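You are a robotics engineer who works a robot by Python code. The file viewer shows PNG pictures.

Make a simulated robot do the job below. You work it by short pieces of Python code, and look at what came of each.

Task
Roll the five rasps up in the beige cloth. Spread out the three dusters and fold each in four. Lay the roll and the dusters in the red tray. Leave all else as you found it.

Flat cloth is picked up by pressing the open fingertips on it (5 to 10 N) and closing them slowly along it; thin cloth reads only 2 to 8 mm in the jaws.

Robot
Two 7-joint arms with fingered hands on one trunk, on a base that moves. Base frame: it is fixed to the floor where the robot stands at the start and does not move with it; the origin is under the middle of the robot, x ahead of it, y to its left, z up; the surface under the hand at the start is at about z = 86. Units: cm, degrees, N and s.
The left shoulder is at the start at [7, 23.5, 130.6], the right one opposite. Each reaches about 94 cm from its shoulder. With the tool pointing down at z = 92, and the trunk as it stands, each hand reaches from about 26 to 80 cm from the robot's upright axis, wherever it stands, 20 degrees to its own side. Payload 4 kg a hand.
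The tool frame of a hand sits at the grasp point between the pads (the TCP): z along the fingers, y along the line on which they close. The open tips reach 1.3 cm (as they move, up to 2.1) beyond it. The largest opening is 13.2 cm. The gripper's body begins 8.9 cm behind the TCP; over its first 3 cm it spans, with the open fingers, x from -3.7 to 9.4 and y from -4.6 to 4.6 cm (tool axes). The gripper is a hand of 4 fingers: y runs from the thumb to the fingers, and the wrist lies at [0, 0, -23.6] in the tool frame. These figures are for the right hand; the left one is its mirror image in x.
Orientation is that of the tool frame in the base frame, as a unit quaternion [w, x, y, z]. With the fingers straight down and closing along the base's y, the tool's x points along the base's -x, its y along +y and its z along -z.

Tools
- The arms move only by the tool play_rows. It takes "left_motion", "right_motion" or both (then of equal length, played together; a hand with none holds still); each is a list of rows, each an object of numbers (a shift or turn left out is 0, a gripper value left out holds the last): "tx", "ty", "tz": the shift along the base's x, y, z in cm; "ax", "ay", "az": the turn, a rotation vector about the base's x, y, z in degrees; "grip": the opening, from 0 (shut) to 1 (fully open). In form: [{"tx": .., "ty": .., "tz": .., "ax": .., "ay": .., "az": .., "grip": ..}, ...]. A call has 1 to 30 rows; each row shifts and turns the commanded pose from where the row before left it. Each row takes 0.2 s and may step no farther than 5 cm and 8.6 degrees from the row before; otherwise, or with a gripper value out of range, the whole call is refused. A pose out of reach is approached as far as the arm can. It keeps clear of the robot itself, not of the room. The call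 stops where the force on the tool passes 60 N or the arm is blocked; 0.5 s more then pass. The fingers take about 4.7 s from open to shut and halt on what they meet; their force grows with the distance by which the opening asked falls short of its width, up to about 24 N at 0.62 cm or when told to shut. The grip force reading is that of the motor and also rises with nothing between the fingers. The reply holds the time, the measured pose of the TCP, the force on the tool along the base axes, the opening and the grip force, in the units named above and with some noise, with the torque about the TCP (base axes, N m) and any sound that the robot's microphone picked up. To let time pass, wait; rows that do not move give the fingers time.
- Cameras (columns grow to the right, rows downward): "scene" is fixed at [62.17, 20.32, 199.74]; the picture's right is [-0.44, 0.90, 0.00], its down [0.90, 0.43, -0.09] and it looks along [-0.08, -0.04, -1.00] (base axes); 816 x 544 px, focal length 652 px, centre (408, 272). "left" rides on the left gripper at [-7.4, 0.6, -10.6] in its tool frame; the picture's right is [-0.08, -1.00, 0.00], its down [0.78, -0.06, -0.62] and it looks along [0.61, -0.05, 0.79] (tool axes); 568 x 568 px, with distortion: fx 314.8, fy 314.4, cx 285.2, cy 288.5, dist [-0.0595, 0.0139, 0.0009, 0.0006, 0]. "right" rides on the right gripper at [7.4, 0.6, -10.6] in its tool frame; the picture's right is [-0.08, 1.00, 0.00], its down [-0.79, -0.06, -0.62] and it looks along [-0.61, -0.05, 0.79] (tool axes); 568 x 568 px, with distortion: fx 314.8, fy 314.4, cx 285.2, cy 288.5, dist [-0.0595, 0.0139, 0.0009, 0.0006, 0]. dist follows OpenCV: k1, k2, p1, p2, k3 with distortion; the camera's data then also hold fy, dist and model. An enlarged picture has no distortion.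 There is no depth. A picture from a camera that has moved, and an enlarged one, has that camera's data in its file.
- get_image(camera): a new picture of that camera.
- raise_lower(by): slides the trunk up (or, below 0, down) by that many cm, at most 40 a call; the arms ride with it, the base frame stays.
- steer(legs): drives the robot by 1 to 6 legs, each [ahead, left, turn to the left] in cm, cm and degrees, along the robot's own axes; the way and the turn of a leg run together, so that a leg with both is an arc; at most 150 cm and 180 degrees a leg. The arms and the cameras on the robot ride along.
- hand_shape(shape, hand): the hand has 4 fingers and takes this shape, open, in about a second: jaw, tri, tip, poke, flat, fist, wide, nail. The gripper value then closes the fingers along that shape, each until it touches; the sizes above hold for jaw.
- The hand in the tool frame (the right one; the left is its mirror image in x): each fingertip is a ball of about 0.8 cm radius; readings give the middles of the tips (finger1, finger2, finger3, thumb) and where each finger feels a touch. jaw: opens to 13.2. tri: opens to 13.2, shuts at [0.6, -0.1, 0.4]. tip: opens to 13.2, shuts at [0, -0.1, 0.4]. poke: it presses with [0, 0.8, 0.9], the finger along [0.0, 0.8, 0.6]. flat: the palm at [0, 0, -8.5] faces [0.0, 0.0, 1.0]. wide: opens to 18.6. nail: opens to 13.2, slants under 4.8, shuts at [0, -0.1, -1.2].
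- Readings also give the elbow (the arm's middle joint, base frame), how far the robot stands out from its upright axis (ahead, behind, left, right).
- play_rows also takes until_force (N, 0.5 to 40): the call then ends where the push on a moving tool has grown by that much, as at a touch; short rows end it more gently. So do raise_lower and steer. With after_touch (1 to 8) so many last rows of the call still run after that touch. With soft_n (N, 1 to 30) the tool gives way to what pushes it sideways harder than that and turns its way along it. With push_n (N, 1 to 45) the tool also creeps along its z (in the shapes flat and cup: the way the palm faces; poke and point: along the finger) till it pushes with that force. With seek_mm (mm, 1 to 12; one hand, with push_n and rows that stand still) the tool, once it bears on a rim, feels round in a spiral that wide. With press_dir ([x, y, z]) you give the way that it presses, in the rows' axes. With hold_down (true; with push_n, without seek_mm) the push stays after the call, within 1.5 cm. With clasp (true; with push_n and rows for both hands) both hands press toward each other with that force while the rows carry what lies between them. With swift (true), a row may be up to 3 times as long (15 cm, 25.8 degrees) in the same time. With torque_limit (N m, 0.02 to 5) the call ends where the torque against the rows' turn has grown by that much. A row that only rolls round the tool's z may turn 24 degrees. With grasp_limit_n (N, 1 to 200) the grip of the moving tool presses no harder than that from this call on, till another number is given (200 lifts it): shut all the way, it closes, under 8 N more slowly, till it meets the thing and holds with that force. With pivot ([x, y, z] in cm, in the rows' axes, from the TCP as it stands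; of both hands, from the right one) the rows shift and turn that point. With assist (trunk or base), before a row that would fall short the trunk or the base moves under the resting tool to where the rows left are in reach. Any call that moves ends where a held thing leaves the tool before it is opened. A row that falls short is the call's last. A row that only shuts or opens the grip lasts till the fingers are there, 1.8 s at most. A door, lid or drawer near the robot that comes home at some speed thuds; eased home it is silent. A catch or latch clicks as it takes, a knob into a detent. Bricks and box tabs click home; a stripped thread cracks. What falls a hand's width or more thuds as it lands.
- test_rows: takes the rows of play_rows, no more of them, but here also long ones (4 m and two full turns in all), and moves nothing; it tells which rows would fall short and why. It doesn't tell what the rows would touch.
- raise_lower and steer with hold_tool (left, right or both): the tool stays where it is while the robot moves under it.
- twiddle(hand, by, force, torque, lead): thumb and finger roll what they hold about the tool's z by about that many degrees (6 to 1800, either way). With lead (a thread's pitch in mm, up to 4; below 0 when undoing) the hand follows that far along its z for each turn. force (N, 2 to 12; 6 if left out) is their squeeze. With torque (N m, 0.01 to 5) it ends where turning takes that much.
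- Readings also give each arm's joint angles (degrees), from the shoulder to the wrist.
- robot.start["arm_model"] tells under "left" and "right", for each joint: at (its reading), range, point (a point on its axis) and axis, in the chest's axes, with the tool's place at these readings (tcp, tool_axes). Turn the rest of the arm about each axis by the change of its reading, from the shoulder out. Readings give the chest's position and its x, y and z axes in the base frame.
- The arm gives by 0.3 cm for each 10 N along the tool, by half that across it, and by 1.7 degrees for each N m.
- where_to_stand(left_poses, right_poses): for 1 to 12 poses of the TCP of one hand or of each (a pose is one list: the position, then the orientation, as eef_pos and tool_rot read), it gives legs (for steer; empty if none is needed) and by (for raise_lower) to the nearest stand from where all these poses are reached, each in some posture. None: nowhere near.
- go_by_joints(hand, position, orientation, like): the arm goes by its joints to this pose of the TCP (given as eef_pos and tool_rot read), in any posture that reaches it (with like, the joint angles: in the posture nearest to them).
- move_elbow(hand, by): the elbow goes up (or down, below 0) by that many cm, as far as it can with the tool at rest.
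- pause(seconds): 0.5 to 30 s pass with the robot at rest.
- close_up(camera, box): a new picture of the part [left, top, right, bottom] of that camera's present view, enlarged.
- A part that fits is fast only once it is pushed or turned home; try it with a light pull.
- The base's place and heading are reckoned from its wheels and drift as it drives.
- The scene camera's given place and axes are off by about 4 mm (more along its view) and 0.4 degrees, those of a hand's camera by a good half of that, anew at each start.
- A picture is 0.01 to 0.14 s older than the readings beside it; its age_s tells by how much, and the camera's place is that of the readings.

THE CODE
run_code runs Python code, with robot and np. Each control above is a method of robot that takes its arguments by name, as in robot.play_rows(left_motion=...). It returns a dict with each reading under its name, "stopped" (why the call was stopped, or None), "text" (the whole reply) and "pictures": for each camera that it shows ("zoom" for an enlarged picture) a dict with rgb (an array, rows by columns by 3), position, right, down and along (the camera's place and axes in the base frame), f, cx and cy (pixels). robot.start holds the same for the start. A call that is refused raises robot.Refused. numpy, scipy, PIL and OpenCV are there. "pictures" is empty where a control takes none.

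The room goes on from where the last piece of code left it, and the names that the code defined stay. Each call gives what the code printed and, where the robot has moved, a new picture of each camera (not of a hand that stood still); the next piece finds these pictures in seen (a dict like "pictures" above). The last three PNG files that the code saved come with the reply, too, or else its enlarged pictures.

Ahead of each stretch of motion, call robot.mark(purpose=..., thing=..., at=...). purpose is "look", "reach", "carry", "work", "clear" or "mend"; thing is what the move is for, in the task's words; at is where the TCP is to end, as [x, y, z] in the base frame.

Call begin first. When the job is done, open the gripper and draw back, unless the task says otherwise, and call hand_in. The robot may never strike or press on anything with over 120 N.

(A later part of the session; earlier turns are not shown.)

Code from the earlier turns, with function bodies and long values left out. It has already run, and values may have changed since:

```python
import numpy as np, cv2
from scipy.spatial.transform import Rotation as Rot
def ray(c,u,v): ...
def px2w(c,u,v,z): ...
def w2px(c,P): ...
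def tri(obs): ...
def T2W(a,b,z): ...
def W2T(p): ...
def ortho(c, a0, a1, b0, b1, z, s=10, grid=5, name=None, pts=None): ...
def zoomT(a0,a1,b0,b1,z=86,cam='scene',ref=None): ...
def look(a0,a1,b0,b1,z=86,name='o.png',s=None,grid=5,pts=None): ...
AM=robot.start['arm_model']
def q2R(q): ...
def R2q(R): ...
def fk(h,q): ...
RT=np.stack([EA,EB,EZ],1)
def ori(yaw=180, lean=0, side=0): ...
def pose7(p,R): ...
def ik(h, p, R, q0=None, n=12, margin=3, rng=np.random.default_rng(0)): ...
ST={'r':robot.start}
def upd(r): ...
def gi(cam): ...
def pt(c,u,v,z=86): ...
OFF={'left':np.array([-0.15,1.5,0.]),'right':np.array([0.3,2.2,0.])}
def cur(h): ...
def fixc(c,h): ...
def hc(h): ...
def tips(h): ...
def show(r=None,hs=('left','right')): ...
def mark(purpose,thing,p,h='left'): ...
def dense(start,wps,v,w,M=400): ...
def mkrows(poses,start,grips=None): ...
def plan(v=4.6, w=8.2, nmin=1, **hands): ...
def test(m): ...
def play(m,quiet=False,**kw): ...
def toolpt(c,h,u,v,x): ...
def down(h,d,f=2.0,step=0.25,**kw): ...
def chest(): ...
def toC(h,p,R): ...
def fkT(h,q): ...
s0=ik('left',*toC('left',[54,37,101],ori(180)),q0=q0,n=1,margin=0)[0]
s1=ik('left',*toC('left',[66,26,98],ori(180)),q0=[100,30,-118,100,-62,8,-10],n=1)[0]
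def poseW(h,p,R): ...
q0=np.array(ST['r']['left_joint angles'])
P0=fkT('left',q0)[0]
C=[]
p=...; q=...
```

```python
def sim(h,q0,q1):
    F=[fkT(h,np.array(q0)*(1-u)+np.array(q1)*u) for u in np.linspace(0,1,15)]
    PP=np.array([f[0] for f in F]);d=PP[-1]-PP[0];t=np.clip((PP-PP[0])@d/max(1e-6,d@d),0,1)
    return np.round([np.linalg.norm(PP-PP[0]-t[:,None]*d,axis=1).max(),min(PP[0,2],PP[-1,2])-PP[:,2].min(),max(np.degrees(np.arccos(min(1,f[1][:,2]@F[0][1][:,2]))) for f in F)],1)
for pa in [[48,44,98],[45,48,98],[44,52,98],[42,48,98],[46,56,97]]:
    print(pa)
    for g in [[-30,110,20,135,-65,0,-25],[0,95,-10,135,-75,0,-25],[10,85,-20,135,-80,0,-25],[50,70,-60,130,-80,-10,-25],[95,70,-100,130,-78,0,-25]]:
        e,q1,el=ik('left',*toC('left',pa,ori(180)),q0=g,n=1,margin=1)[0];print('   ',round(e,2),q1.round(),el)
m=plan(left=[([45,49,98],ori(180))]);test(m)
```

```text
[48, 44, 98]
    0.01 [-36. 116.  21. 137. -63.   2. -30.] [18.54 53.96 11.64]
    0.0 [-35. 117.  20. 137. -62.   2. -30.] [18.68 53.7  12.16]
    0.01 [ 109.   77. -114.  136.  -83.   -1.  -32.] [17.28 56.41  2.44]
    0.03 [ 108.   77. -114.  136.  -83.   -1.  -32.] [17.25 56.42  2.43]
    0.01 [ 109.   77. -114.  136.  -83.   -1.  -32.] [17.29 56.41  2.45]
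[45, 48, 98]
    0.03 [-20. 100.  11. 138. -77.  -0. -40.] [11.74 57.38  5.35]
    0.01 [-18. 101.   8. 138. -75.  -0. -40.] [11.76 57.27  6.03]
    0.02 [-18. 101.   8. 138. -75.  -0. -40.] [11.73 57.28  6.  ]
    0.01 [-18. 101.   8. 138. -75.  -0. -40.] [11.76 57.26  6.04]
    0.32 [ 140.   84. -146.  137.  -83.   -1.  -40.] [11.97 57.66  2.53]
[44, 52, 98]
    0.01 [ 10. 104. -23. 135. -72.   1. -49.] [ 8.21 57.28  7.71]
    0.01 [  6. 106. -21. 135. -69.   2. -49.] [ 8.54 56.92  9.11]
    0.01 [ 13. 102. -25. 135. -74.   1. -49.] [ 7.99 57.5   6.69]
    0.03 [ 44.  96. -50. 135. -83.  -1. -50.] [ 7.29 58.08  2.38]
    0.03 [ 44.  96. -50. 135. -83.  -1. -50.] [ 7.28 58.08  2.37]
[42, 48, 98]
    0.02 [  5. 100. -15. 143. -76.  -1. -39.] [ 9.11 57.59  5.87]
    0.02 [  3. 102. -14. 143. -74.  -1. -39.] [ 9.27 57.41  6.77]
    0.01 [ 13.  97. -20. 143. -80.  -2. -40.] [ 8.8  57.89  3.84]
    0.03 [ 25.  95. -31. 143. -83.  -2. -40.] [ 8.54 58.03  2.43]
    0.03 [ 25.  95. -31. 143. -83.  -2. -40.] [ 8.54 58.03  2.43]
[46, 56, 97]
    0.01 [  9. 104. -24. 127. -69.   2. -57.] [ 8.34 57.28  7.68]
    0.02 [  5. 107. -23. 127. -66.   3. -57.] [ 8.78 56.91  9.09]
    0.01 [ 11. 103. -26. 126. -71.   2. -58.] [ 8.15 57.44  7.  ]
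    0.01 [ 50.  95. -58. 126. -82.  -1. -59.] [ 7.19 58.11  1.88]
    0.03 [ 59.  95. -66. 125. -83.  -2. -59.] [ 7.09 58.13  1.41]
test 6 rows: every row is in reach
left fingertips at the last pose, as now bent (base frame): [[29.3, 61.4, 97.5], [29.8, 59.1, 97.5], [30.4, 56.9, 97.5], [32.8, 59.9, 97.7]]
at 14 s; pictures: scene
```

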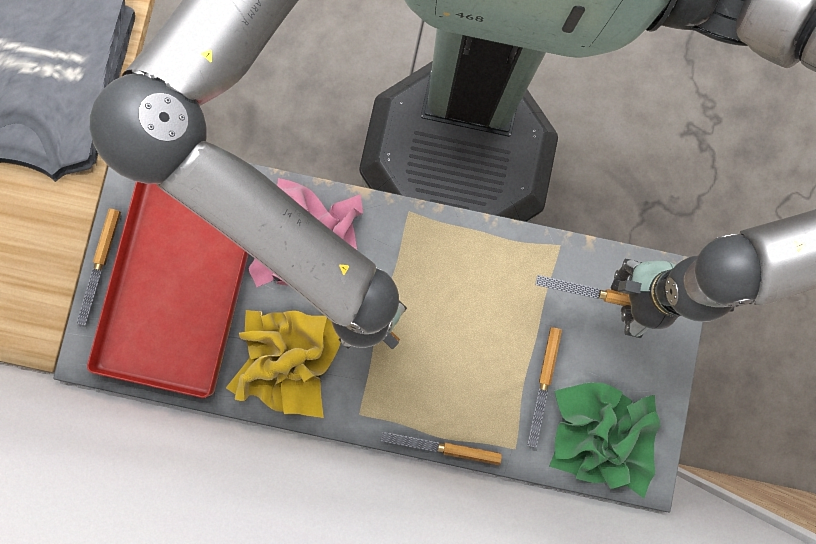

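```python
q0=np.array(ST['r']['left_joint angles'])
qa=ik('left',*toC('left',[47,45.5,98],ori(180)),q0=[-30,110,20,135,-65,0,-25],n=1,margin=1)[0][1]
opts=[]
for pb in [[48,44,96],[48,46,96],[50,44,96],[52,42,96],[50,48,96]]:
    for g in [[100,70,-105,130,-80,0,-30],[125,65,-135,130,-70,3,-30]]:
        e,q1,el=ik('left',*toC('left',pb,ori(180)),q0=g,n=1,margin=3)[0];print(pb,round(e,2),q1.round(),sim('left',q0,q1),sim('left',qa,q1))
        if e<.1:opts.append((sim('left',q0,q1)[2],pb,q1))
opts.sort(key=lambda x:x[0])
for _,p1,q1 in opts[:6]:
    p,q=poseW('left',p1,ori(180))
    try:
        mark('carry','rasps',p1)
        r=upd(robot.go_by_joints(hand='left',position=p,orientation=q,like=[float(x) for x in q1]));print(p1);show();break
    except robot.Refused as e: print(p1,'refused',e)
```

```text
[48, 44, 96] 0.02 [ 103.   76. -112.  135.  -81.   -4.  -33.] [12.6  0.7  8.9] [4.6 1.3 9. ]
[48, 44, 96] 0.01 [ 125.   72. -139.  135.  -72.   -3.  -32.] [12.   1.3 15.2] [ 5.4  2.  14.4]
[48, 46, 96] 0.01 [ 107.   79. -116.  133.  -81.   -4.  -38.] [12.1  0.6  8.2] [5.2 1.2 7.9]
[48, 46, 96] 0.0 [ 127.   76. -140.  133.  -75.   -3.  -37.] [11.7  1.2 13.3] [ 4.8  1.9 12.3]
[50, 44, 96] 0.01 [ 101.   74. -110.  131.  -81.   -4.  -34.] [12.7  0.8  9.7] [4.4 1.6 9.8]
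[50, 44, 96] 0.0 [ 124.   69. -138.  132.  -71.   -1.  -33.] [11.7  1.5 16.7] [ 6.5  2.3 16. ]
[52, 42, 96] 0.0 [  98.   69. -107.  128.  -81.   -3.  -32.] [13.7  1.1 11.7] [ 3.8  2.  11.9]
[52, 42, 96] 0.0 [ 122.   63. -136.  129.  -68.    0.  -30.] [12.3  1.7 19.9] [ 7.8  2.5 19.2]
[50, 48, 96] 0.01 [ 106.   79. -115.  128.  -81.   -3.  -43.] [11.5  0.7  8.4] [5.2 1.4 7.7]
[50, 48, 96] 0.02 [ 128.   76. -140.  128.  -74.   -1.  -42.] [10.8  1.4 13.3] [ 4.5  2.1 12.3]
[48, 46, 96] refused it found no way there; nothing moved
[50, 48, 96] refused it found no way there; nothing moved
[48, 44, 96] refused it found no way there; nothing moved
[50, 44, 96] refused it found no way there; nothing moved
[52, 42, 96] refused it found no way there; nothing moved
[48, 46, 96] refused it found no way there; nothing moved
at 14 s; pictures: scene
```

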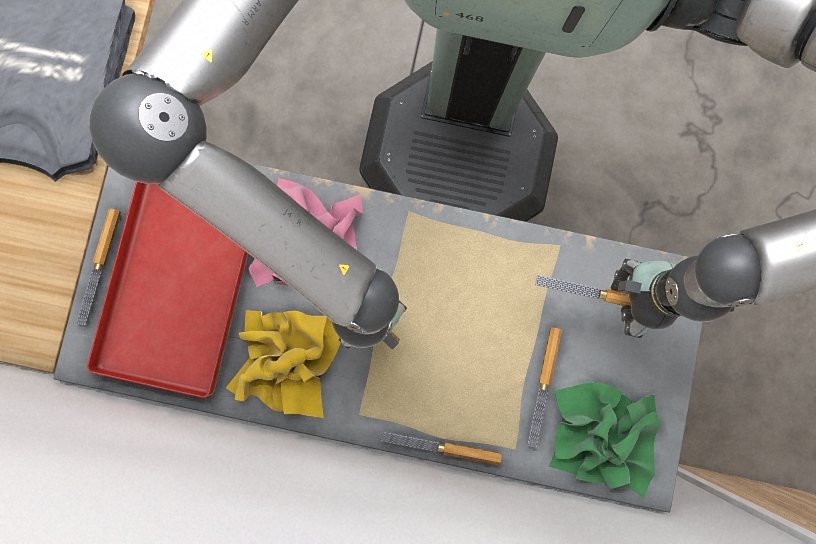

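```python
def gbj(h,p1,R,like=None):
    p,q=poseW(h,p1,R)
    try:
        kw={} if like is None else {'like':[float(x) for x in like]}
        r=upd(robot.go_by_joints(hand=h,position=p,orientation=q,**kw));show(r,[h]);return True
    except robot.Refused as e: print(p1,'refused',e);return False
pa=[47,48,97]
qa=ik('left',*toC('left',pa,ori(180)),q0=[-20,100,10,135,-75,0,-35],n=1,margin=2)[0][1];print(qa)
mark('carry','rasps',pa)
if not gbj('left',pa,ori(180),qa):
    play(plan(left=[(pa,ori(180))]))
q0=np.array(ST['r']['left_joint angles'])
for pb in [[52,42,96],[50,44,96],[48,46,96],[50,44,94]]:
    e,q1,el=ik('left',*toC('left',pb,ori(180)),q0=[100,70,-105,130,-80,0,-30],n=1,margin=4)[0];print(pb,q1.round(),sim('left',q0,q1))
    mark('carry','rasps',pb)
    if gbj('left',pb,ori(180),q1):break
```

```text
[-27.81 106.67  13.28 134.31 -68.61   0.03 -40.01]
t 15.5 stopped None chest [ 13.02  11.07 130.59]
  left T [47.06 48.   96.97] y [-1.  0. -0.] z [ 0. -0. -1.] F [-0.02 -0.1  -0.6 ] open 1.6 gf 16.2 q [-26. 107.  12. 135. -68.  -0. -39.]
  >> left_touch: [[-2.38, 0.86, 0.53], [-0.01, 0.79, 0.55], [2.32, 0.76, 0.51], [-0.03, -1.1, 0.31]] | right_touch: [[2.36, 0.9, 0.45], [0.03, 0.9, 0.55], [-2.26, 0.87, 0.4], [0.04, -1.0, 0.38]]
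[52, 42, 96] [ 101.   69. -110.  128.  -80.   -3.  -31.] [ 4.3  2.4 12.3]
[52, 42, 96] refused it found no way there; nothing moved
[50, 44, 96] [ 104.   74. -113.  131.  -80.   -3.  -34.] [ 3.7  2.  10.3]
[50, 44, 96] refused it found no way there; nothing moved
[48, 46, 96] [ 111.   79. -120.  133.  -80.   -4.  -37.] [3.1 1.6 8.5]
[48, 46, 96] refused it found no way there; nothing moved
[50, 44, 94] [  96.   74. -109.  129.  -79.   -7.  -35.] [3.4 1.2 9.3]
[50, 44, 94] refused it found no way there; nothing moved
at 15 s; pictures: scene, left
```

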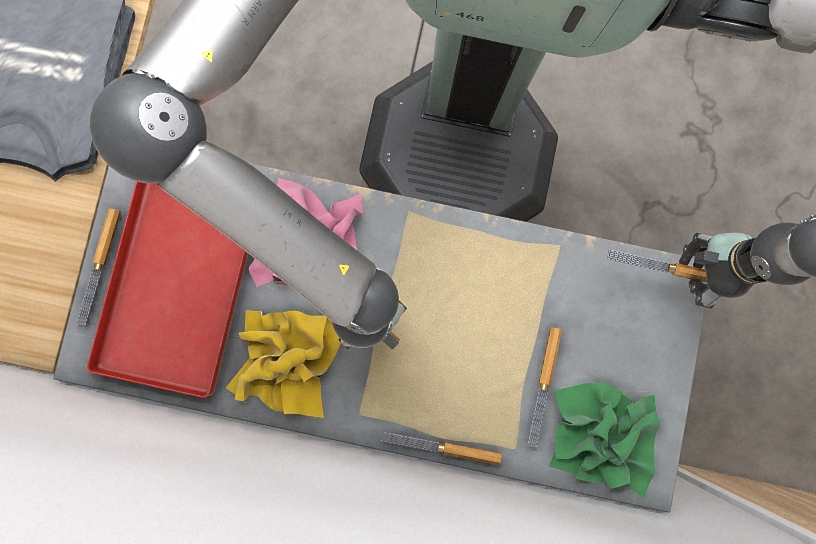

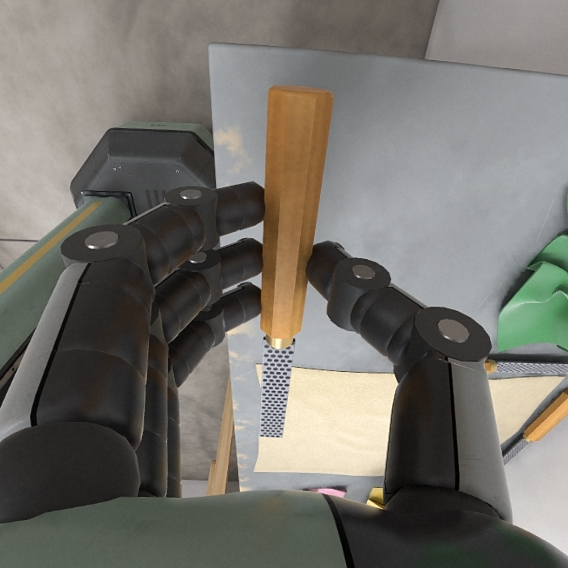

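```python
q0=np.array(ST['r']['left_joint angles']);opts=[]
rngs=np.array(AM['left']['range'])
for pb,le,si in [([52,46,93],0,0),([54,44,95],10,0),([56,44,96],15,0),([54,42,96],10,-10),([52,40,95],0,-15),([56,40,96],15,-10),([58,36,96],10,-20),([50,50,93],5,0),([52,50,95],15,0)]:
    for g in [[45,75,-60,130,-70,-10,-30],[75,70,-85,130,-70,-5,-30],[105,70,-115,130,-70,0,-30]]:
        e,q1,el=ik('left',*toC('left',pb,ori(180,le,si)),q0=g,n=1,margin=10)[0]
        if e<.1 and q1[1]<86:
            s=sim('left',q0,q1);opts.append((s[0],pb,le,si,q1));print(pb,le,si,q1.round(),s)
opts.sort(key=lambda x:x[0])
for _,pb,le,si,q1 in opts:
    mark('carry','rasps',pb)
    if gbj('left',pb,ori(180,le,si),q1):print(pb,le,si,q1);break
```

```text
[52, 46, 93] 0 0 [ 105.   72. -120.  124.  -74.   -5.  -41.] [ 4.3  1.4 11.1]
[52, 46, 93] 0 0 [ 105.   72. -120.  124.  -74.   -5.  -41.] [ 4.3  1.4 11.1]
[52, 46, 93] 0 0 [ 105.   72. -120.  124.  -74.   -5.  -41.] [ 4.3  1.4 11.1]
[54, 44, 95] 10 0 [  97.   76. -109.  131.  -74.  -14.  -37.] [ 2.8  1.4 10. ]
[54, 44, 95] 10 0 [  97.   76. -108.  131.  -74.  -14.  -37.] [ 2.8  1.4 10. ]
[54, 44, 95] 10 0 [ 105.   75. -118.  131.  -72.  -13.  -37.] [ 3.5  1.7 11. ]
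[56, 44, 96] 15 0 [ 89.  77. -98. 131. -74. -18. -39.] [ 2.7  1.5 14.7]
[56, 44, 96] 15 0 [ 89.  77. -98. 131. -74. -18. -39.] [ 2.8  1.5 14.7]
[56, 44, 96] 15 0 [ 106.   76. -117.  131.  -69.  -17.  -38.] [ 3.1  2.  14.7]
[54, 42, 96] 10 -10 [ 62.  81. -68. 129. -74.  -7. -44.] [ 2.   0.5 14. ]
[54, 42, 96] 10 -10 [ 77.  81. -85. 130. -71.  -7. -44.] [ 2.1  0.7 14.2]
[54, 42, 96] 10 -10 [ 105.   80. -116.  130.  -66.   -6.  -43.] [ 2.1  1.2 15.8]
[52, 40, 95] 0 -15 [ 76.  77. -84. 125. -74.   3. -44.] [ 1.8  0.6 16.4]
[52, 40, 95] 0 -15 [ 76.  77. -85. 125. -74.   3. -44.] [ 1.8  0.6 16.4]
[52, 40, 95] 0 -15 [ 103.   76. -116.  125.  -66.    5.  -42.] [ 2.5  1.  19.3]
[56, 40, 96] 15 -10 [ 51.  77. -57. 131. -74. -14. -43.] [ 2.1  0.6 17.8]
[56, 40, 96] 15 -10 [ 76.  79. -85. 131. -68. -13. -42.] [ 2.   0.9 17.8]
[56, 40, 96] 15 -10 [ 104.   78. -116.  131.  -61.  -11.  -41.] [ 2.2  1.4 18.5]
[58, 36, 96] 10 -20 [ 52.  72. -56. 123. -72.  -4. -46.] [ 2.3  0.9 22.3]
[58, 36, 96] 10 -20 [ 75.  75. -84. 123. -64.  -1. -44.] [ 1.9  1.1 22.7]
[58, 36, 96] 10 -20 [ 101.   74. -114.  124.  -55.    1.  -42.] [ 2.4  1.5 24.9]
[50, 50, 93] 5 0 [ 102.   85. -117.  127.  -74.  -11.  -50.] [4.3 0.3 6. ]
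[50, 50, 93] 5 0 [ 102.   85. -117.  127.  -74.  -11.  -50.] [4.3 0.3 6. ]
[50, 50, 93] 5 0 [ 106.   85. -120.  127.  -74.  -11.  -50.] [4.3 0.4 6.2]
t 20.0 stopped None chest [ 13.04  11.07 130.69]
  left T [51.99 40.02 95.02] y [-1. -0. -0.] z [ 0.   -0.26 -0.97] F [-0.26 -0.24 -0.4 ] open 1.6 gf 15.8 q [ 77.  78. -85. 126. -74.   3. -43.]
  >> left_touch: [[-2.27, 0.92, 0.51], [-0.06, 0.83, 0.49], [2.28, 0.76, 0.57], [0.08, -1.08, 0.28]] | right_touch: [[2.26, 0.93, 0.51], [-0.02, 0.89, 0.48], [-2.34, 0.94, 0.5], [0.02, -0.99, 0.38]]
[52, 40, 95] 0 -15 [ 75.56  77.44 -84.17 124.71 -74.     3.14 -43.85]
at 20 s; pictures: scene, left
```

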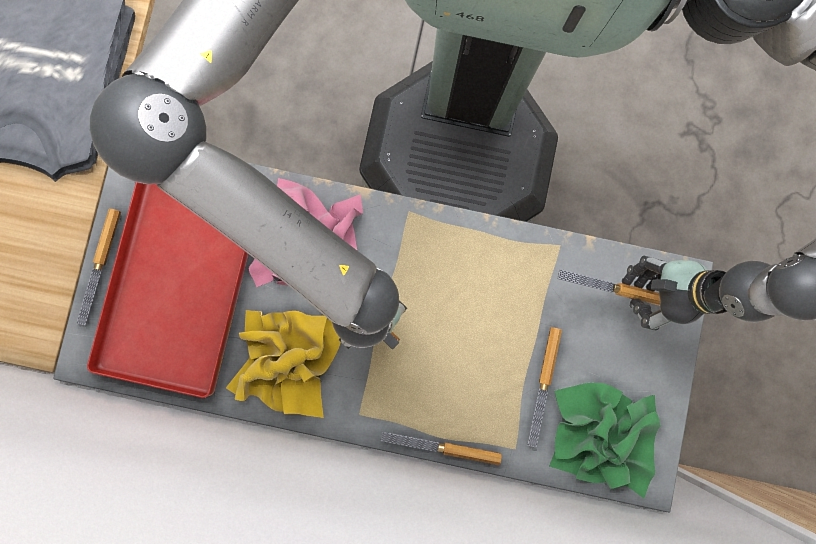

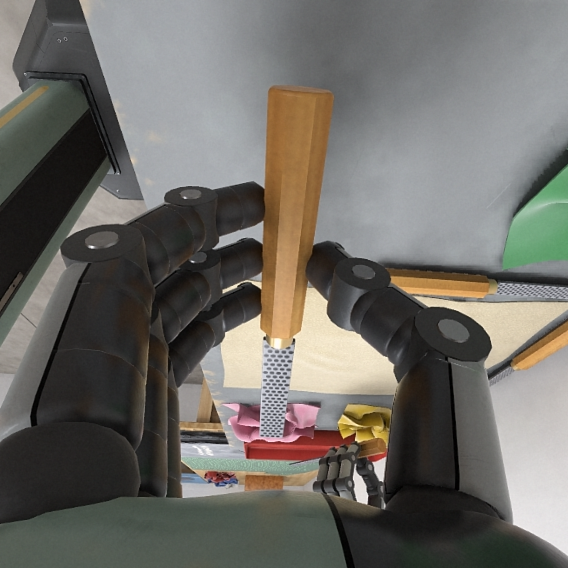

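```python
c,_=look(40,88,-6,36,name='a.png',grid=2)
def ok(m):
    n=len(next(iter(m.values())))
    if n>30:
        # merge pairs of rows so that the whole way can be tested
        mm={}
        for k,rows in m.items():
            out=[]
            for i in range(0,n,2):
                rs=rows[i:i+2];R=Rot.identity()
                for x in rs:R=Rot.from_rotvec(np.radians([x.get('ax',0),x.get('ay',0),x.get('az',0)]))*R
                a=np.degrees(R.as_rotvec());out.append(dict(tx=sum(x.get('tx',0) for x in rs),ty=sum(x.get('ty',0) for x in rs),tz=sum(x.get('tz',0) for x in rs),ax=a[0],ay=a[1],az=a[2]))
            mm[k]=out
    else: mm=m
    t=robot.test_rows(**mm)['text']
    if 'every row is in reach' in t: return True
    print('TEST',n,t);return False
def go(purpose,thing,v=4.6,w=8.2,nmin=1,kw={},**hands):
    m=plan(v=v,w=w,nmin=nmin,**hands)
    if not ok(m): raise RuntimeError('not in reach')
    h=list(hands)[0];mark(purpose,thing,hands[h][-1][0],h);return play(m,**kw)
go('carry','rasps',left=[([64,25,93.5],ori(180,0,-4)),([69.65,17.5,88.6],ori(180))],right=[([64.8,-2,96],ori(180))])
```

```text
t 23.1 stopped None chest [ 13.19  10.92 130.45]
  left T [69.62 17.52 88.55] y [-1.  0.  0.] z [ 0.  0. -1.] F [-0.41 -0.   -0.6 ] open 1.6 gf 16.0 q [  90.   16. -110.   81.  -70.    3.  -25.]
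  right T [64.76 -1.93 95.93] y [-1. -0.  0.] z [-0.  0. -1.] F [-0.44 -0.1  -0.3 ] open 1.33 gf 15.7 q [ 112.   20. -127.  102.  -58.   15.  -11.]
  >> left_touch: [[-2.34, 0.92, 0.52], [0.01, 0.83, 0.44], [2.31, 0.8, 0.5], [0.01, -1.15, 0.34]] | right_touch: [[2.29, 0.82, 0.52], [0.06, 0.91, 0.53], [-2.37, 0.91, 0.56], [-0.03, -0.99, 0.37]] | left joints allow a turn about the tool's z of: [160.0, -200.0] | right joints allow a turn about the tool's z of: [190.0, -170.0]
at 23 s; pictures: scene, right, left, a.png
```

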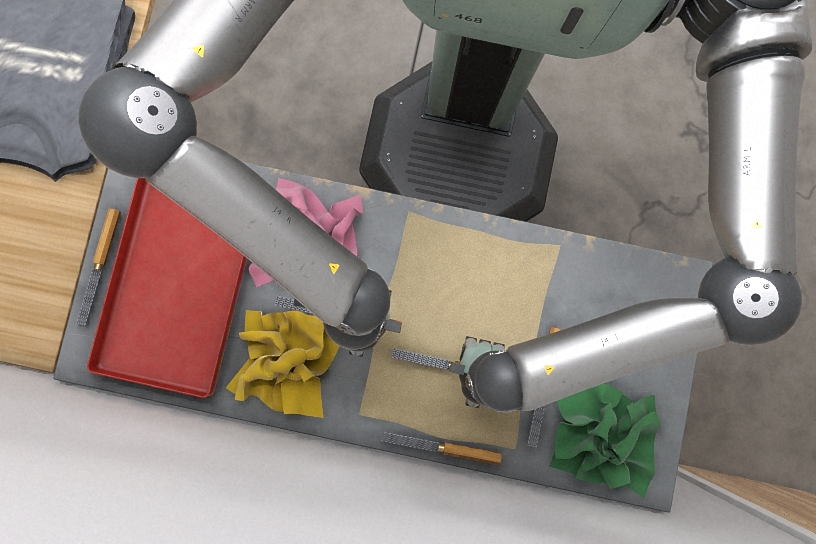

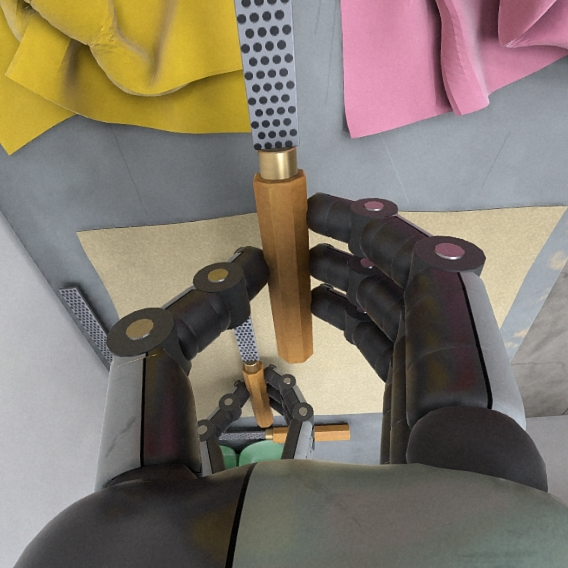

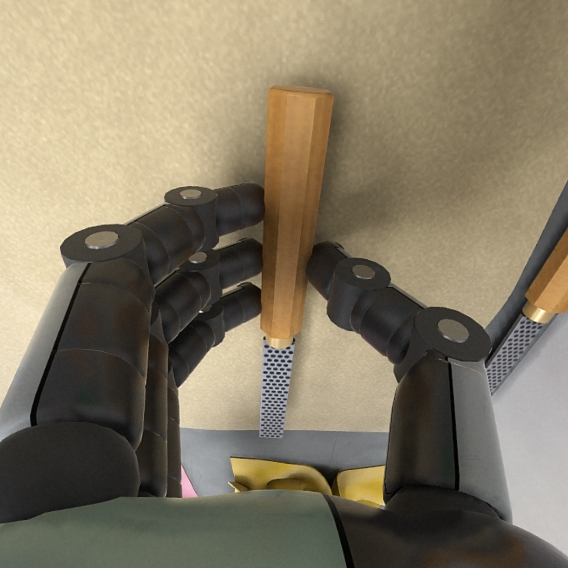

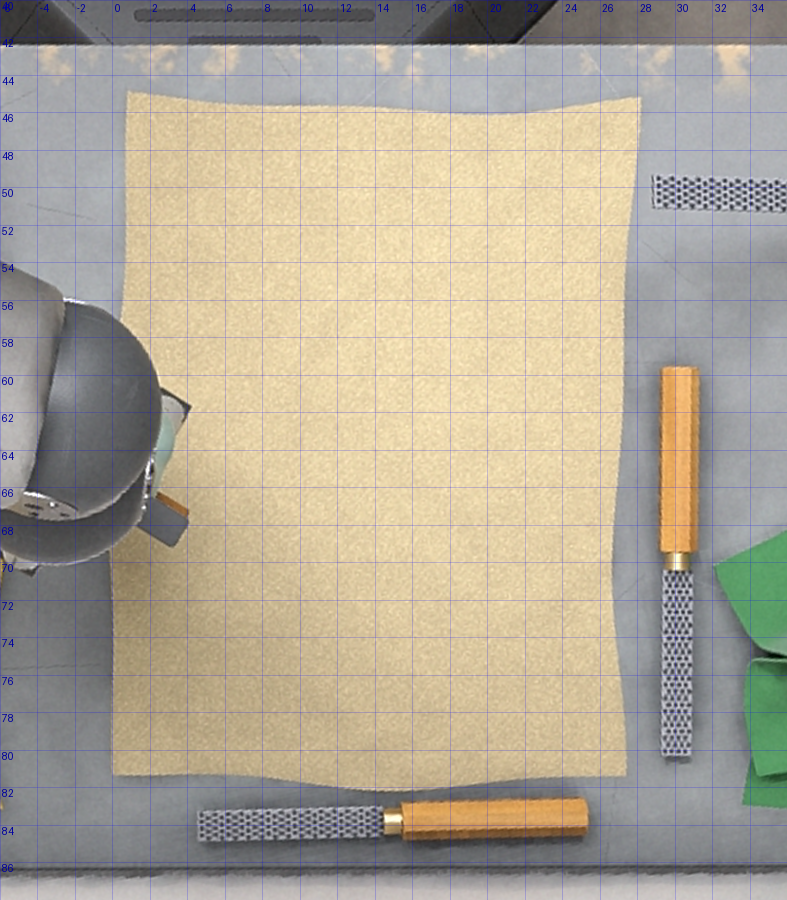

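```python
c,_=look(60,78,-3,30,z=88.2,name='a.png',grid=1)
cl=hc('left');ortho(cl,60,84,-3,30,86.1,s=30,grid=2,name='b.png');
```

```text
at 23 s; pictures: a.png, b.png
```

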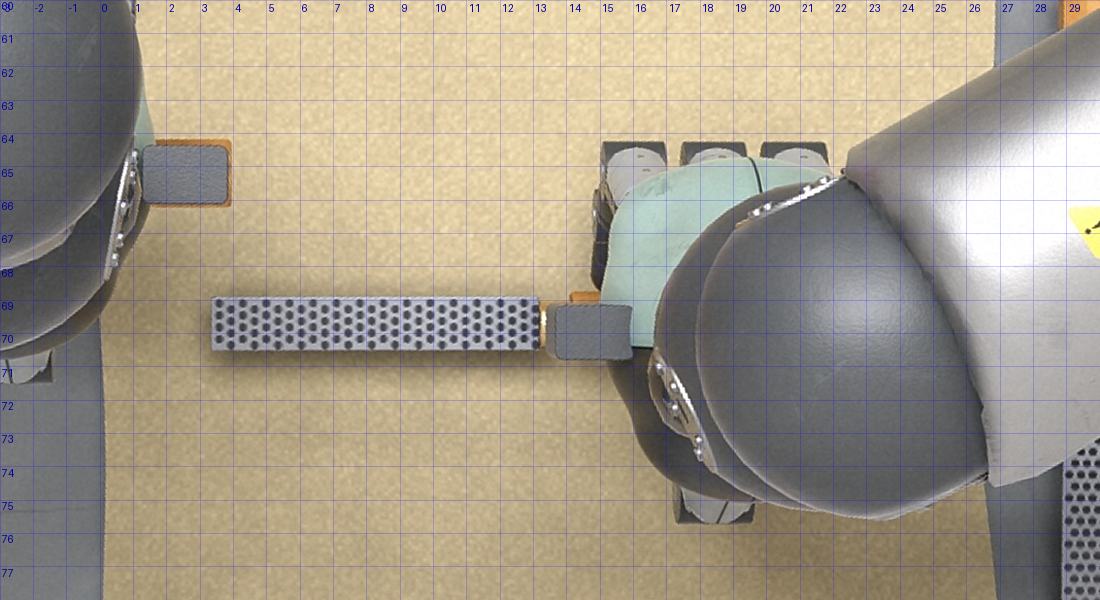

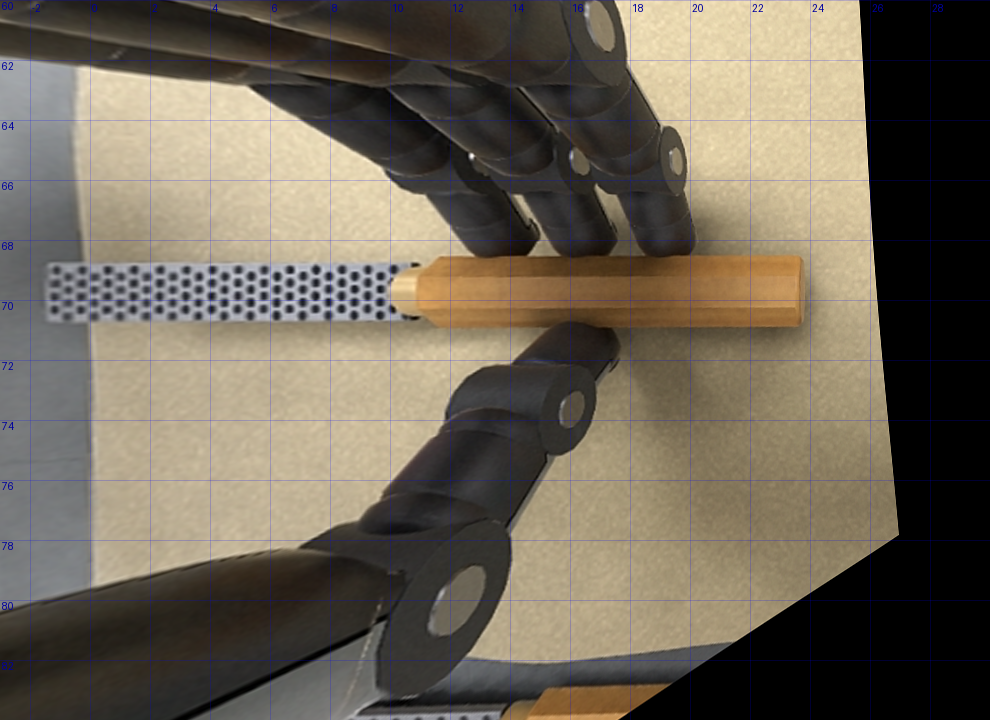

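```python
mark('carry','rasps',[69.65,17.5,87.5])
down('left',1.6,f=1.5)
def release(h,o,up=0.12,thing='rasps'):
    mark('clear',thing,cur(h)[0]+[0,0,up],h)
    rows=([{'tz':up}] if up else [])+[{'grip':o/13.2}]
    r=upd(robot.play_rows(**{h+'_motion':rows}));show(r,[h]);return r
release('left',3.4)
p,_=cur('left')
go('reach','rasps',left=[(p+[0,0.2,3.2],None,3.6),([66.5,27,92.5],ori(105)),([65.9,29.97,90.5],ori(89.4))])
cl=hc('left');ortho(cl,54,76,20,38,87.0,s=35,grid=1,name='a.png');
```

```text
t 25.1 stopped stopped in row 7 (left hand): the force on the tool changed by as much as was asked; the commanded pose now lies on the row's line, as far along as the tool got chest [ 13.19  10.9  130.45]
  left T [69.69 17.52 87.27] y [-1.  0.  0.] z [ 0.  0. -1.] F [-0.05  0.22 -0.2 ] open 1.62 gf 15.9 q [  89.   15. -110.   80.  -69.    2.  -26.]
  >> left_touch: [[-2.26, 0.86, 0.5], [0.0, 0.76, 0.52], [2.29, 0.77, 0.5], [0.05, -1.1, 0.31]] | right_touch: [[2.32, 0.91, 0.51], [-0.03, 0.87, 0.45], [-2.3, 0.9, 0.47], [0.02, -1.05, 0.39]] | left joints allow a turn about the tool's z of: [160.0, -200.0] | stopped in row 7 (left hand): the force on the tool changed by as much as was asked; the commanded pose now lies on the row's line, as far along as the tool got
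t 26.2 stopped None chest [ 13.18  10.9  130.45]
  left T [69.65 17.51 87.37] y [-1.  0.  0.] z [ 0.  0. -1.] F [-0.1   0.02  0.  ] open 3.54 gf 0.0 q [  89.   16. -110.   80.  -70.    2.  -25.]
  >> right_touch: [[2.29, 0.91, 0.55], [-0.09, 0.87, 0.48], [-2.36, 0.94, 0.52], [0.0, -1.02, 0.41]] | left joints allow a turn about the tool's z of: [160.0, -200.0]
t 30.0 stopped None chest [ 13.15  10.98 130.21]
  left T [65.88 29.9  90.6 ] y [ 0.01  1.   -0.  ] z [-0. -0. -1.] F [0.12 0.07 0.2 ] open 3.71 gf 0.0 q [ 105.   32. -128.  101.  -58.    7. -114.]
  >> right_touch: [[2.25, 0.88, 0.49], [0.0, 0.87, 0.53], [-2.37, 0.84, 0.48], [-0.04, -1.02, 0.36]] | left joints allow a turn about the tool's z of: [60.0, -290.0]
at 30 s; pictures: scene, left, a.png
```

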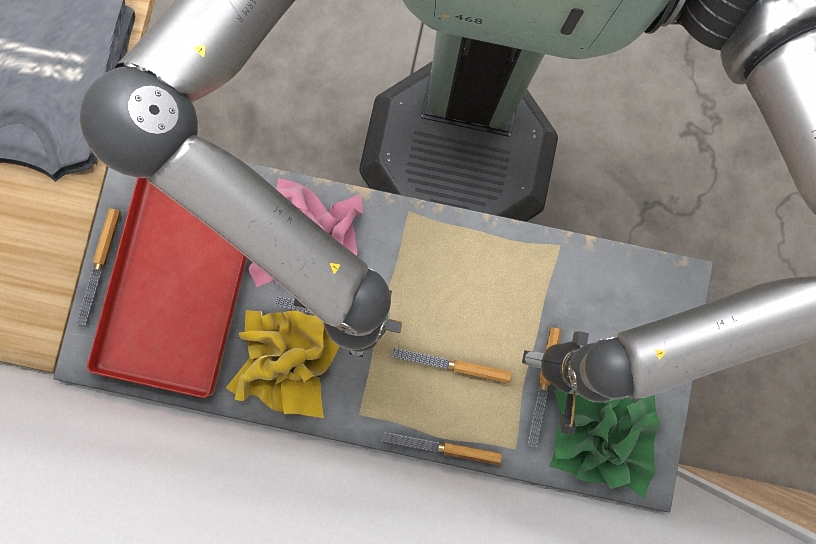

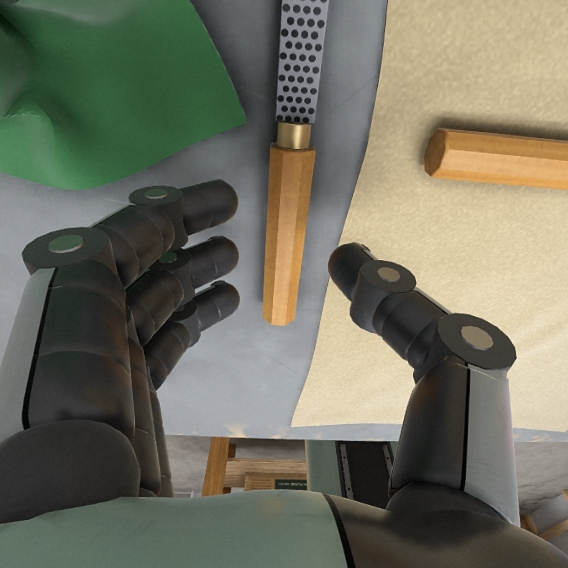

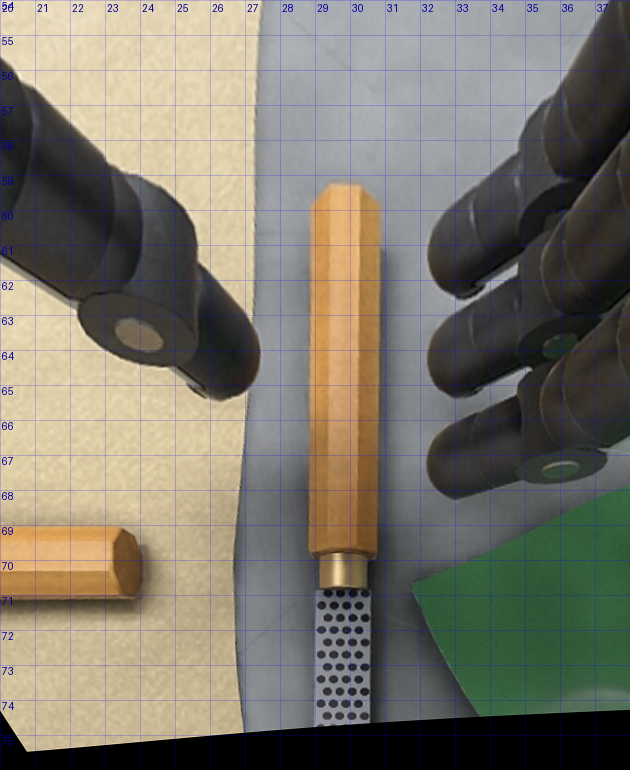

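```python
go('reach','rasps',v=3,left=[([66.2,29.88,87.35],ori(90))])
r=upd(robot.play_rows(left_motion=[{'grip':0}]));show(r,['left'])
p,_=cur('left')
go('carry','rasps',right=[([65.1,6,94.5],None),([65.4,17.5,90],ori(180))],left=[(p+[0,0.3,5],ori(90)),([64,36,96.5],ori(135)),([64,38,96.5],ori(180))])
cr=hc('right');ortho(cr,60,76,0,28,87.0,s=35,grid=1,name='a.png');
c,_=look(60,78,-3,30,z=88.2,name='b.png',grid=1)
```

```text
t 30.9 stopped None chest [ 13.21  10.96 130.52]
  left T [66.18 29.88 87.31] y [0.   1.   0.01] z [-0.01  0.01 -1.  ] F [-0.26 -0.24 -0.2 ] open 3.71 gf 0.1 q [  99.   31. -126.   97.  -59.    4. -116.]
  >> right_touch: [[2.27, 0.85, 0.47], [-0.01, 0.9, 0.5], [-2.27, 0.88, 0.5], [0.04, -1.04, 0.39]] | left joints allow a turn about the tool's z of: [60.0, -300.0]
t 32.6 stopped None chest [ 13.18  10.97 130.52]
  left T [66.21 29.91 87.32] y [0.   1.   0.01] z [-0.    0.01 -1.  ] F [ 0.34  0.12 -0.1 ] open 1.67 gf 15.2 q [  99.   31. -126.   96.  -59.    4. -116.]
  >> left_mean force: [0.21, -0.1, 0.02] | left_touch: [[-2.24, 0.97, 0.44], [-0.02, 0.95, 0.54], [2.31, 1.01, 0.48], [0.06, -0.87, 0.36]] | right_mean force: [-0.49, -0.22, -0.67] | right_touch: [[2.32, 0.92, 0.53], [-0.05, 0.9, 0.49], [-2.26, 0.86, 0.56], [-0.04, -0.98, 0.39]] | left joints allow a turn about the tool's z of: [60.0, -300.0]
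t 36.7 stopped None chest [ 13.13  11.15 130.47]
  right T [65.44 17.45 90.02] y [-1.  0. -0.] z [ 0.    0.01 -1.  ] F [-0.15  0.24  0.2 ] open 1.33 gf 16.4 q [ 100.  -10. -123.   73.  -58.   18.   -4.]
  left T [63.95 38.04 96.46] y [-1.  0. -0.] z [ 0. -0. -1.] F [-0.29  0.07 -0.5 ] open 1.6 gf 16.3 q [ 105.   49. -115.  107.  -74.    5.  -34.]
  >> left_touch: [[-2.33, 0.93, 0.52], [0.08, 0.97, 0.53], [2.31, 1.05, 0.52], [0.01, -0.93, 0.31]] | right_touch: [[2.29, 0.84, 0.54], [-0.02, 0.92, 0.59], [-2.32, 0.9, 0.54], [0.05, -1.04, 0.4]] | left joints allow a turn about the tool's z of: [140.0, -210.0] | right joints allow a turn about the tool's z of: [190.0, -180.0]
at 37 s; pictures: scene, right, left, a.png, b.png
```

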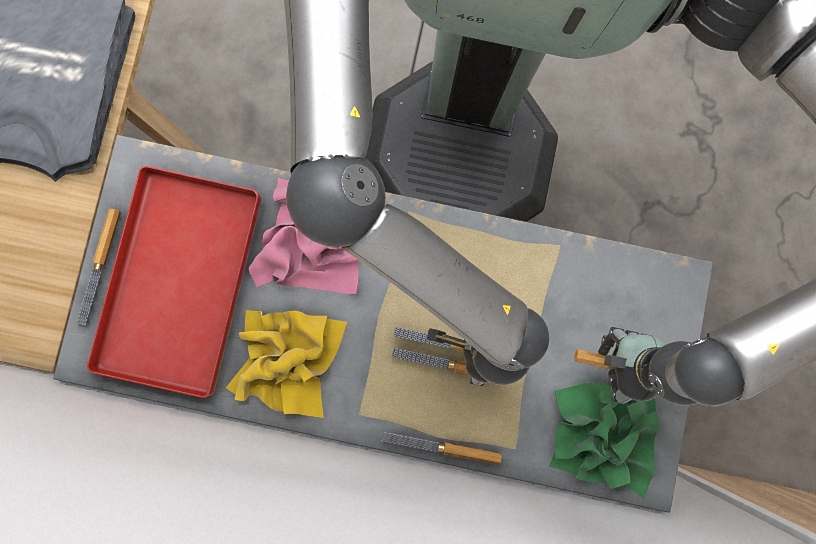

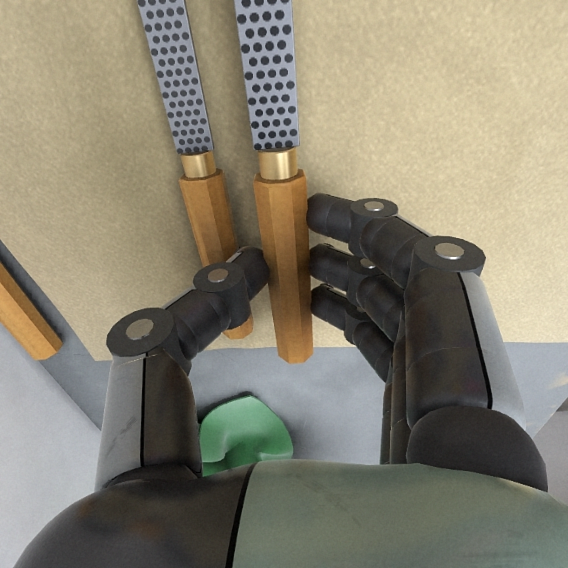

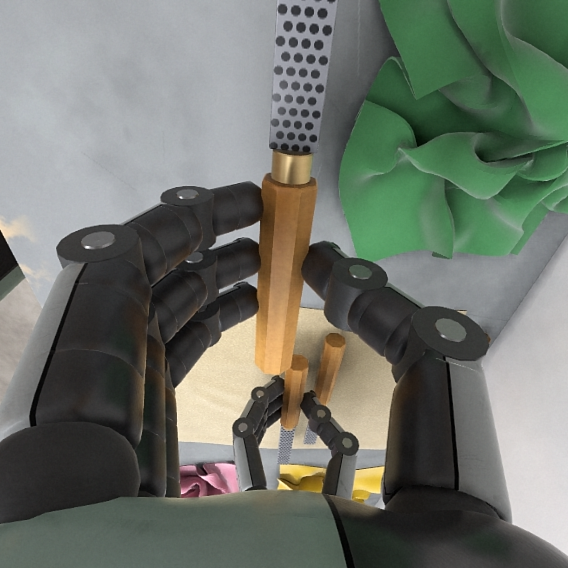

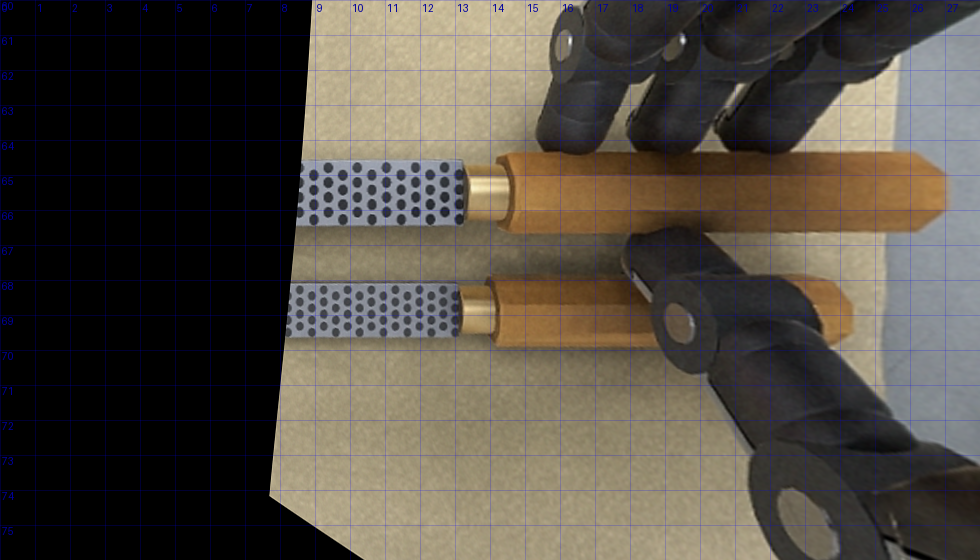

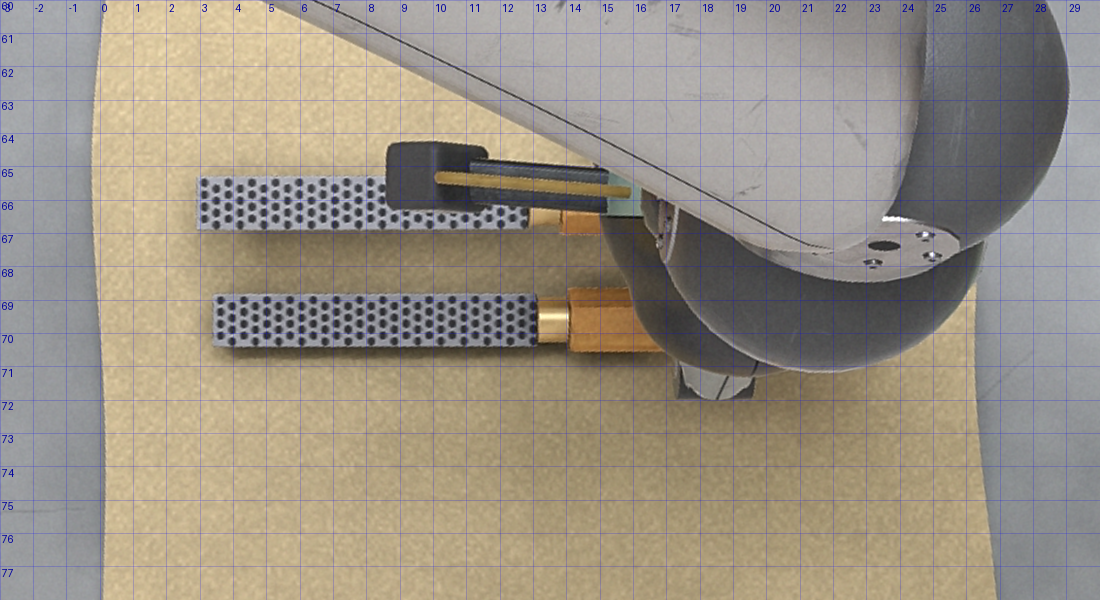

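```python
OFF['right']=np.array([-0.35,2.2,0.35])
go('carry','rasps',v=3,right=[([65.35,17.5,88.9],ori(180)),([65.35,17.5,88.1],None)])
down('right',1.2,f=1.5)
release('right',2.3)
```

```text
t 37.6 stopped None chest [ 13.15  11.13 130.47]
  right T [65.32 17.49 88.04] y [-1.  0.  0.] z [-0. -0. -1.] F [-0.63 -0.05  0.  ] open 1.33 gf 15.4 q [  98.  -11. -124.   72.  -58.   17.   -4.]
  >> left_touch: [[-2.31, 0.91, 0.45], [-0.06, 1.07, 0.43], [2.29, 1.08, 0.52], [-0.01, -0.95, 0.33]] | right_touch: [[2.26, 0.83, 0.47], [-0.05, 0.9, 0.56], [-2.38, 0.92, 0.46], [-0.02, -0.97, 0.37]] | right joints allow a turn about the tool's z of: [190.0, -180.0]
t 38.9 stopped stopped in row 4 (right hand): the force on the tool changed by as much as was asked; the commanded pose now lies on the row's line, as far along as the tool got chest [ 13.11  11.16 130.4 ]
  right T [65.27 17.54 87.51] y [-1.  0.  0.] z [-0. -0. -1.] F [-0.15  0.24  1.1 ] open 1.33 gf 16.4 q [  97.  -11. -125.   72.  -57.   17.   -4.]
  >> left_touch: [[-2.32, 0.89, 0.46], [0.08, 1.04, 0.47], [2.26, 1.0, 0.52], [0.03, -0.91, 0.45]] | right_touch: [[2.3, 0.93, 0.52], [0.01, 0.89, 0.5], [-2.28, 0.88, 0.45], [-0.02, -1.01, 0.47]] | right joints allow a turn about the tool's z of: [190.0, -180.0] | stopped in row 4 (right hand): the force on the tool changed by as much as was asked; the commanded pose now lies on the row's line, as far along as the tool got
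t 40.2 stopped None chest [ 13.11  11.14 130.56]
  right T [65.29 17.52 87.62] y [-1.  0.  0.] z [-0.   -0.01 -1.  ] F [-0.37  0.19  0.4 ] open 2.07 gf 0.1 q [  96.  -11. -123.   72.  -59.   16.   -5.]
  >> left_touch: [[-2.35, 0.85, 0.47], [-0.04, 1.01, 0.56], [2.3, 1.03, 0.4], [0.05, -0.81, 0.43]] | right joints allow a turn about the tool's z of: [190.0, -180.0]
at 40 s; pictures: scene, right
```

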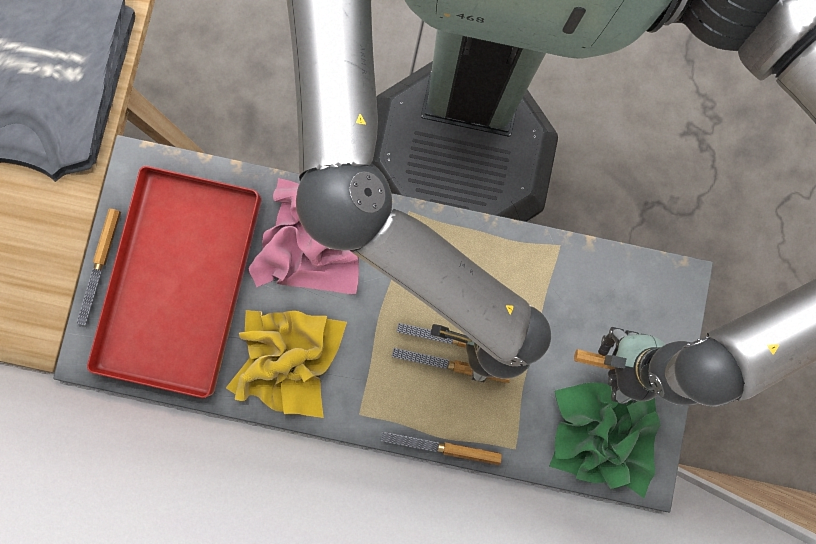

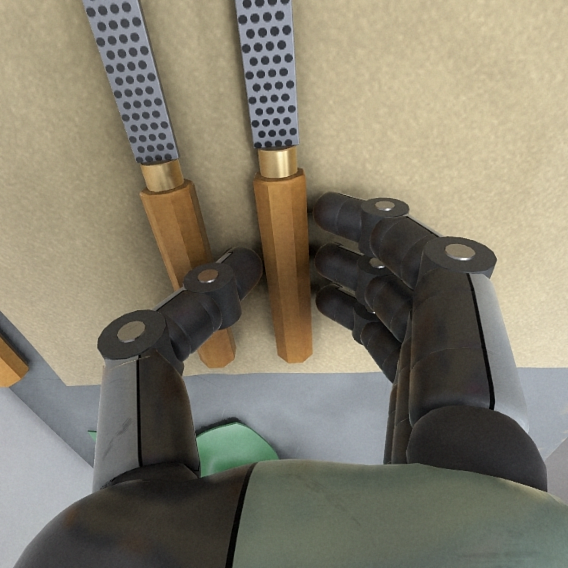

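```python
p,_=cur('right')
go('carry','rasps',left=[([66,24,95.5],None),([67.5,9.7,90.3],ori(180))],right=[(p+[0,0,3.5],None),([64.5,8,97],ori(172),3.4),([62.3,-38,98],ori(105)),([62.05,-49.75,95],ori(88.1,0,8))])
cr=hc('right');ortho(cr,52,76,-58,-40,87.0,s=35,grid=1,name='a.png');
c,_=look(60,78,-3,30,z=87.2,name='b.png',grid=1)
cl=hc('left');ortho(cl,60,76,0,28,87.1,s=35,grid=1,name='c.png');
```

```text
t 45.2 stopped None chest [ 13.09  10.65 130.44]
  left T [67.52  9.59 90.31] y [-1.  0. -0.] z [ 0. -0. -1.] F [ 0.24 -0.26 -0.5 ] open 1.55 gf 15.8 q [  94.    5. -114.   80.  -68.    8.  -15.]
  right T [ 62.05 -49.77  94.93] y [0.02 0.99 0.13] z [-0.    0.13 -0.99] F [-0.24 -0.56  0.3 ] open 3.08 gf 0.1 q [ 110.   69. -129.   70.  -73.   21.    2.]
  >> left_touch: [[-2.34, 0.95, 0.53], [-0.04, 1.04, 0.47], [2.33, 1.02, 0.48], [-0.01, -0.87, 0.4]] | left joints allow a turn about the tool's z of: [180.0, -190.0] | right joints allow a turn about the tool's z of: [170.0, -180.0]
at 45 s; pictures: scene, right, left, a.png, b.png, c.png
```

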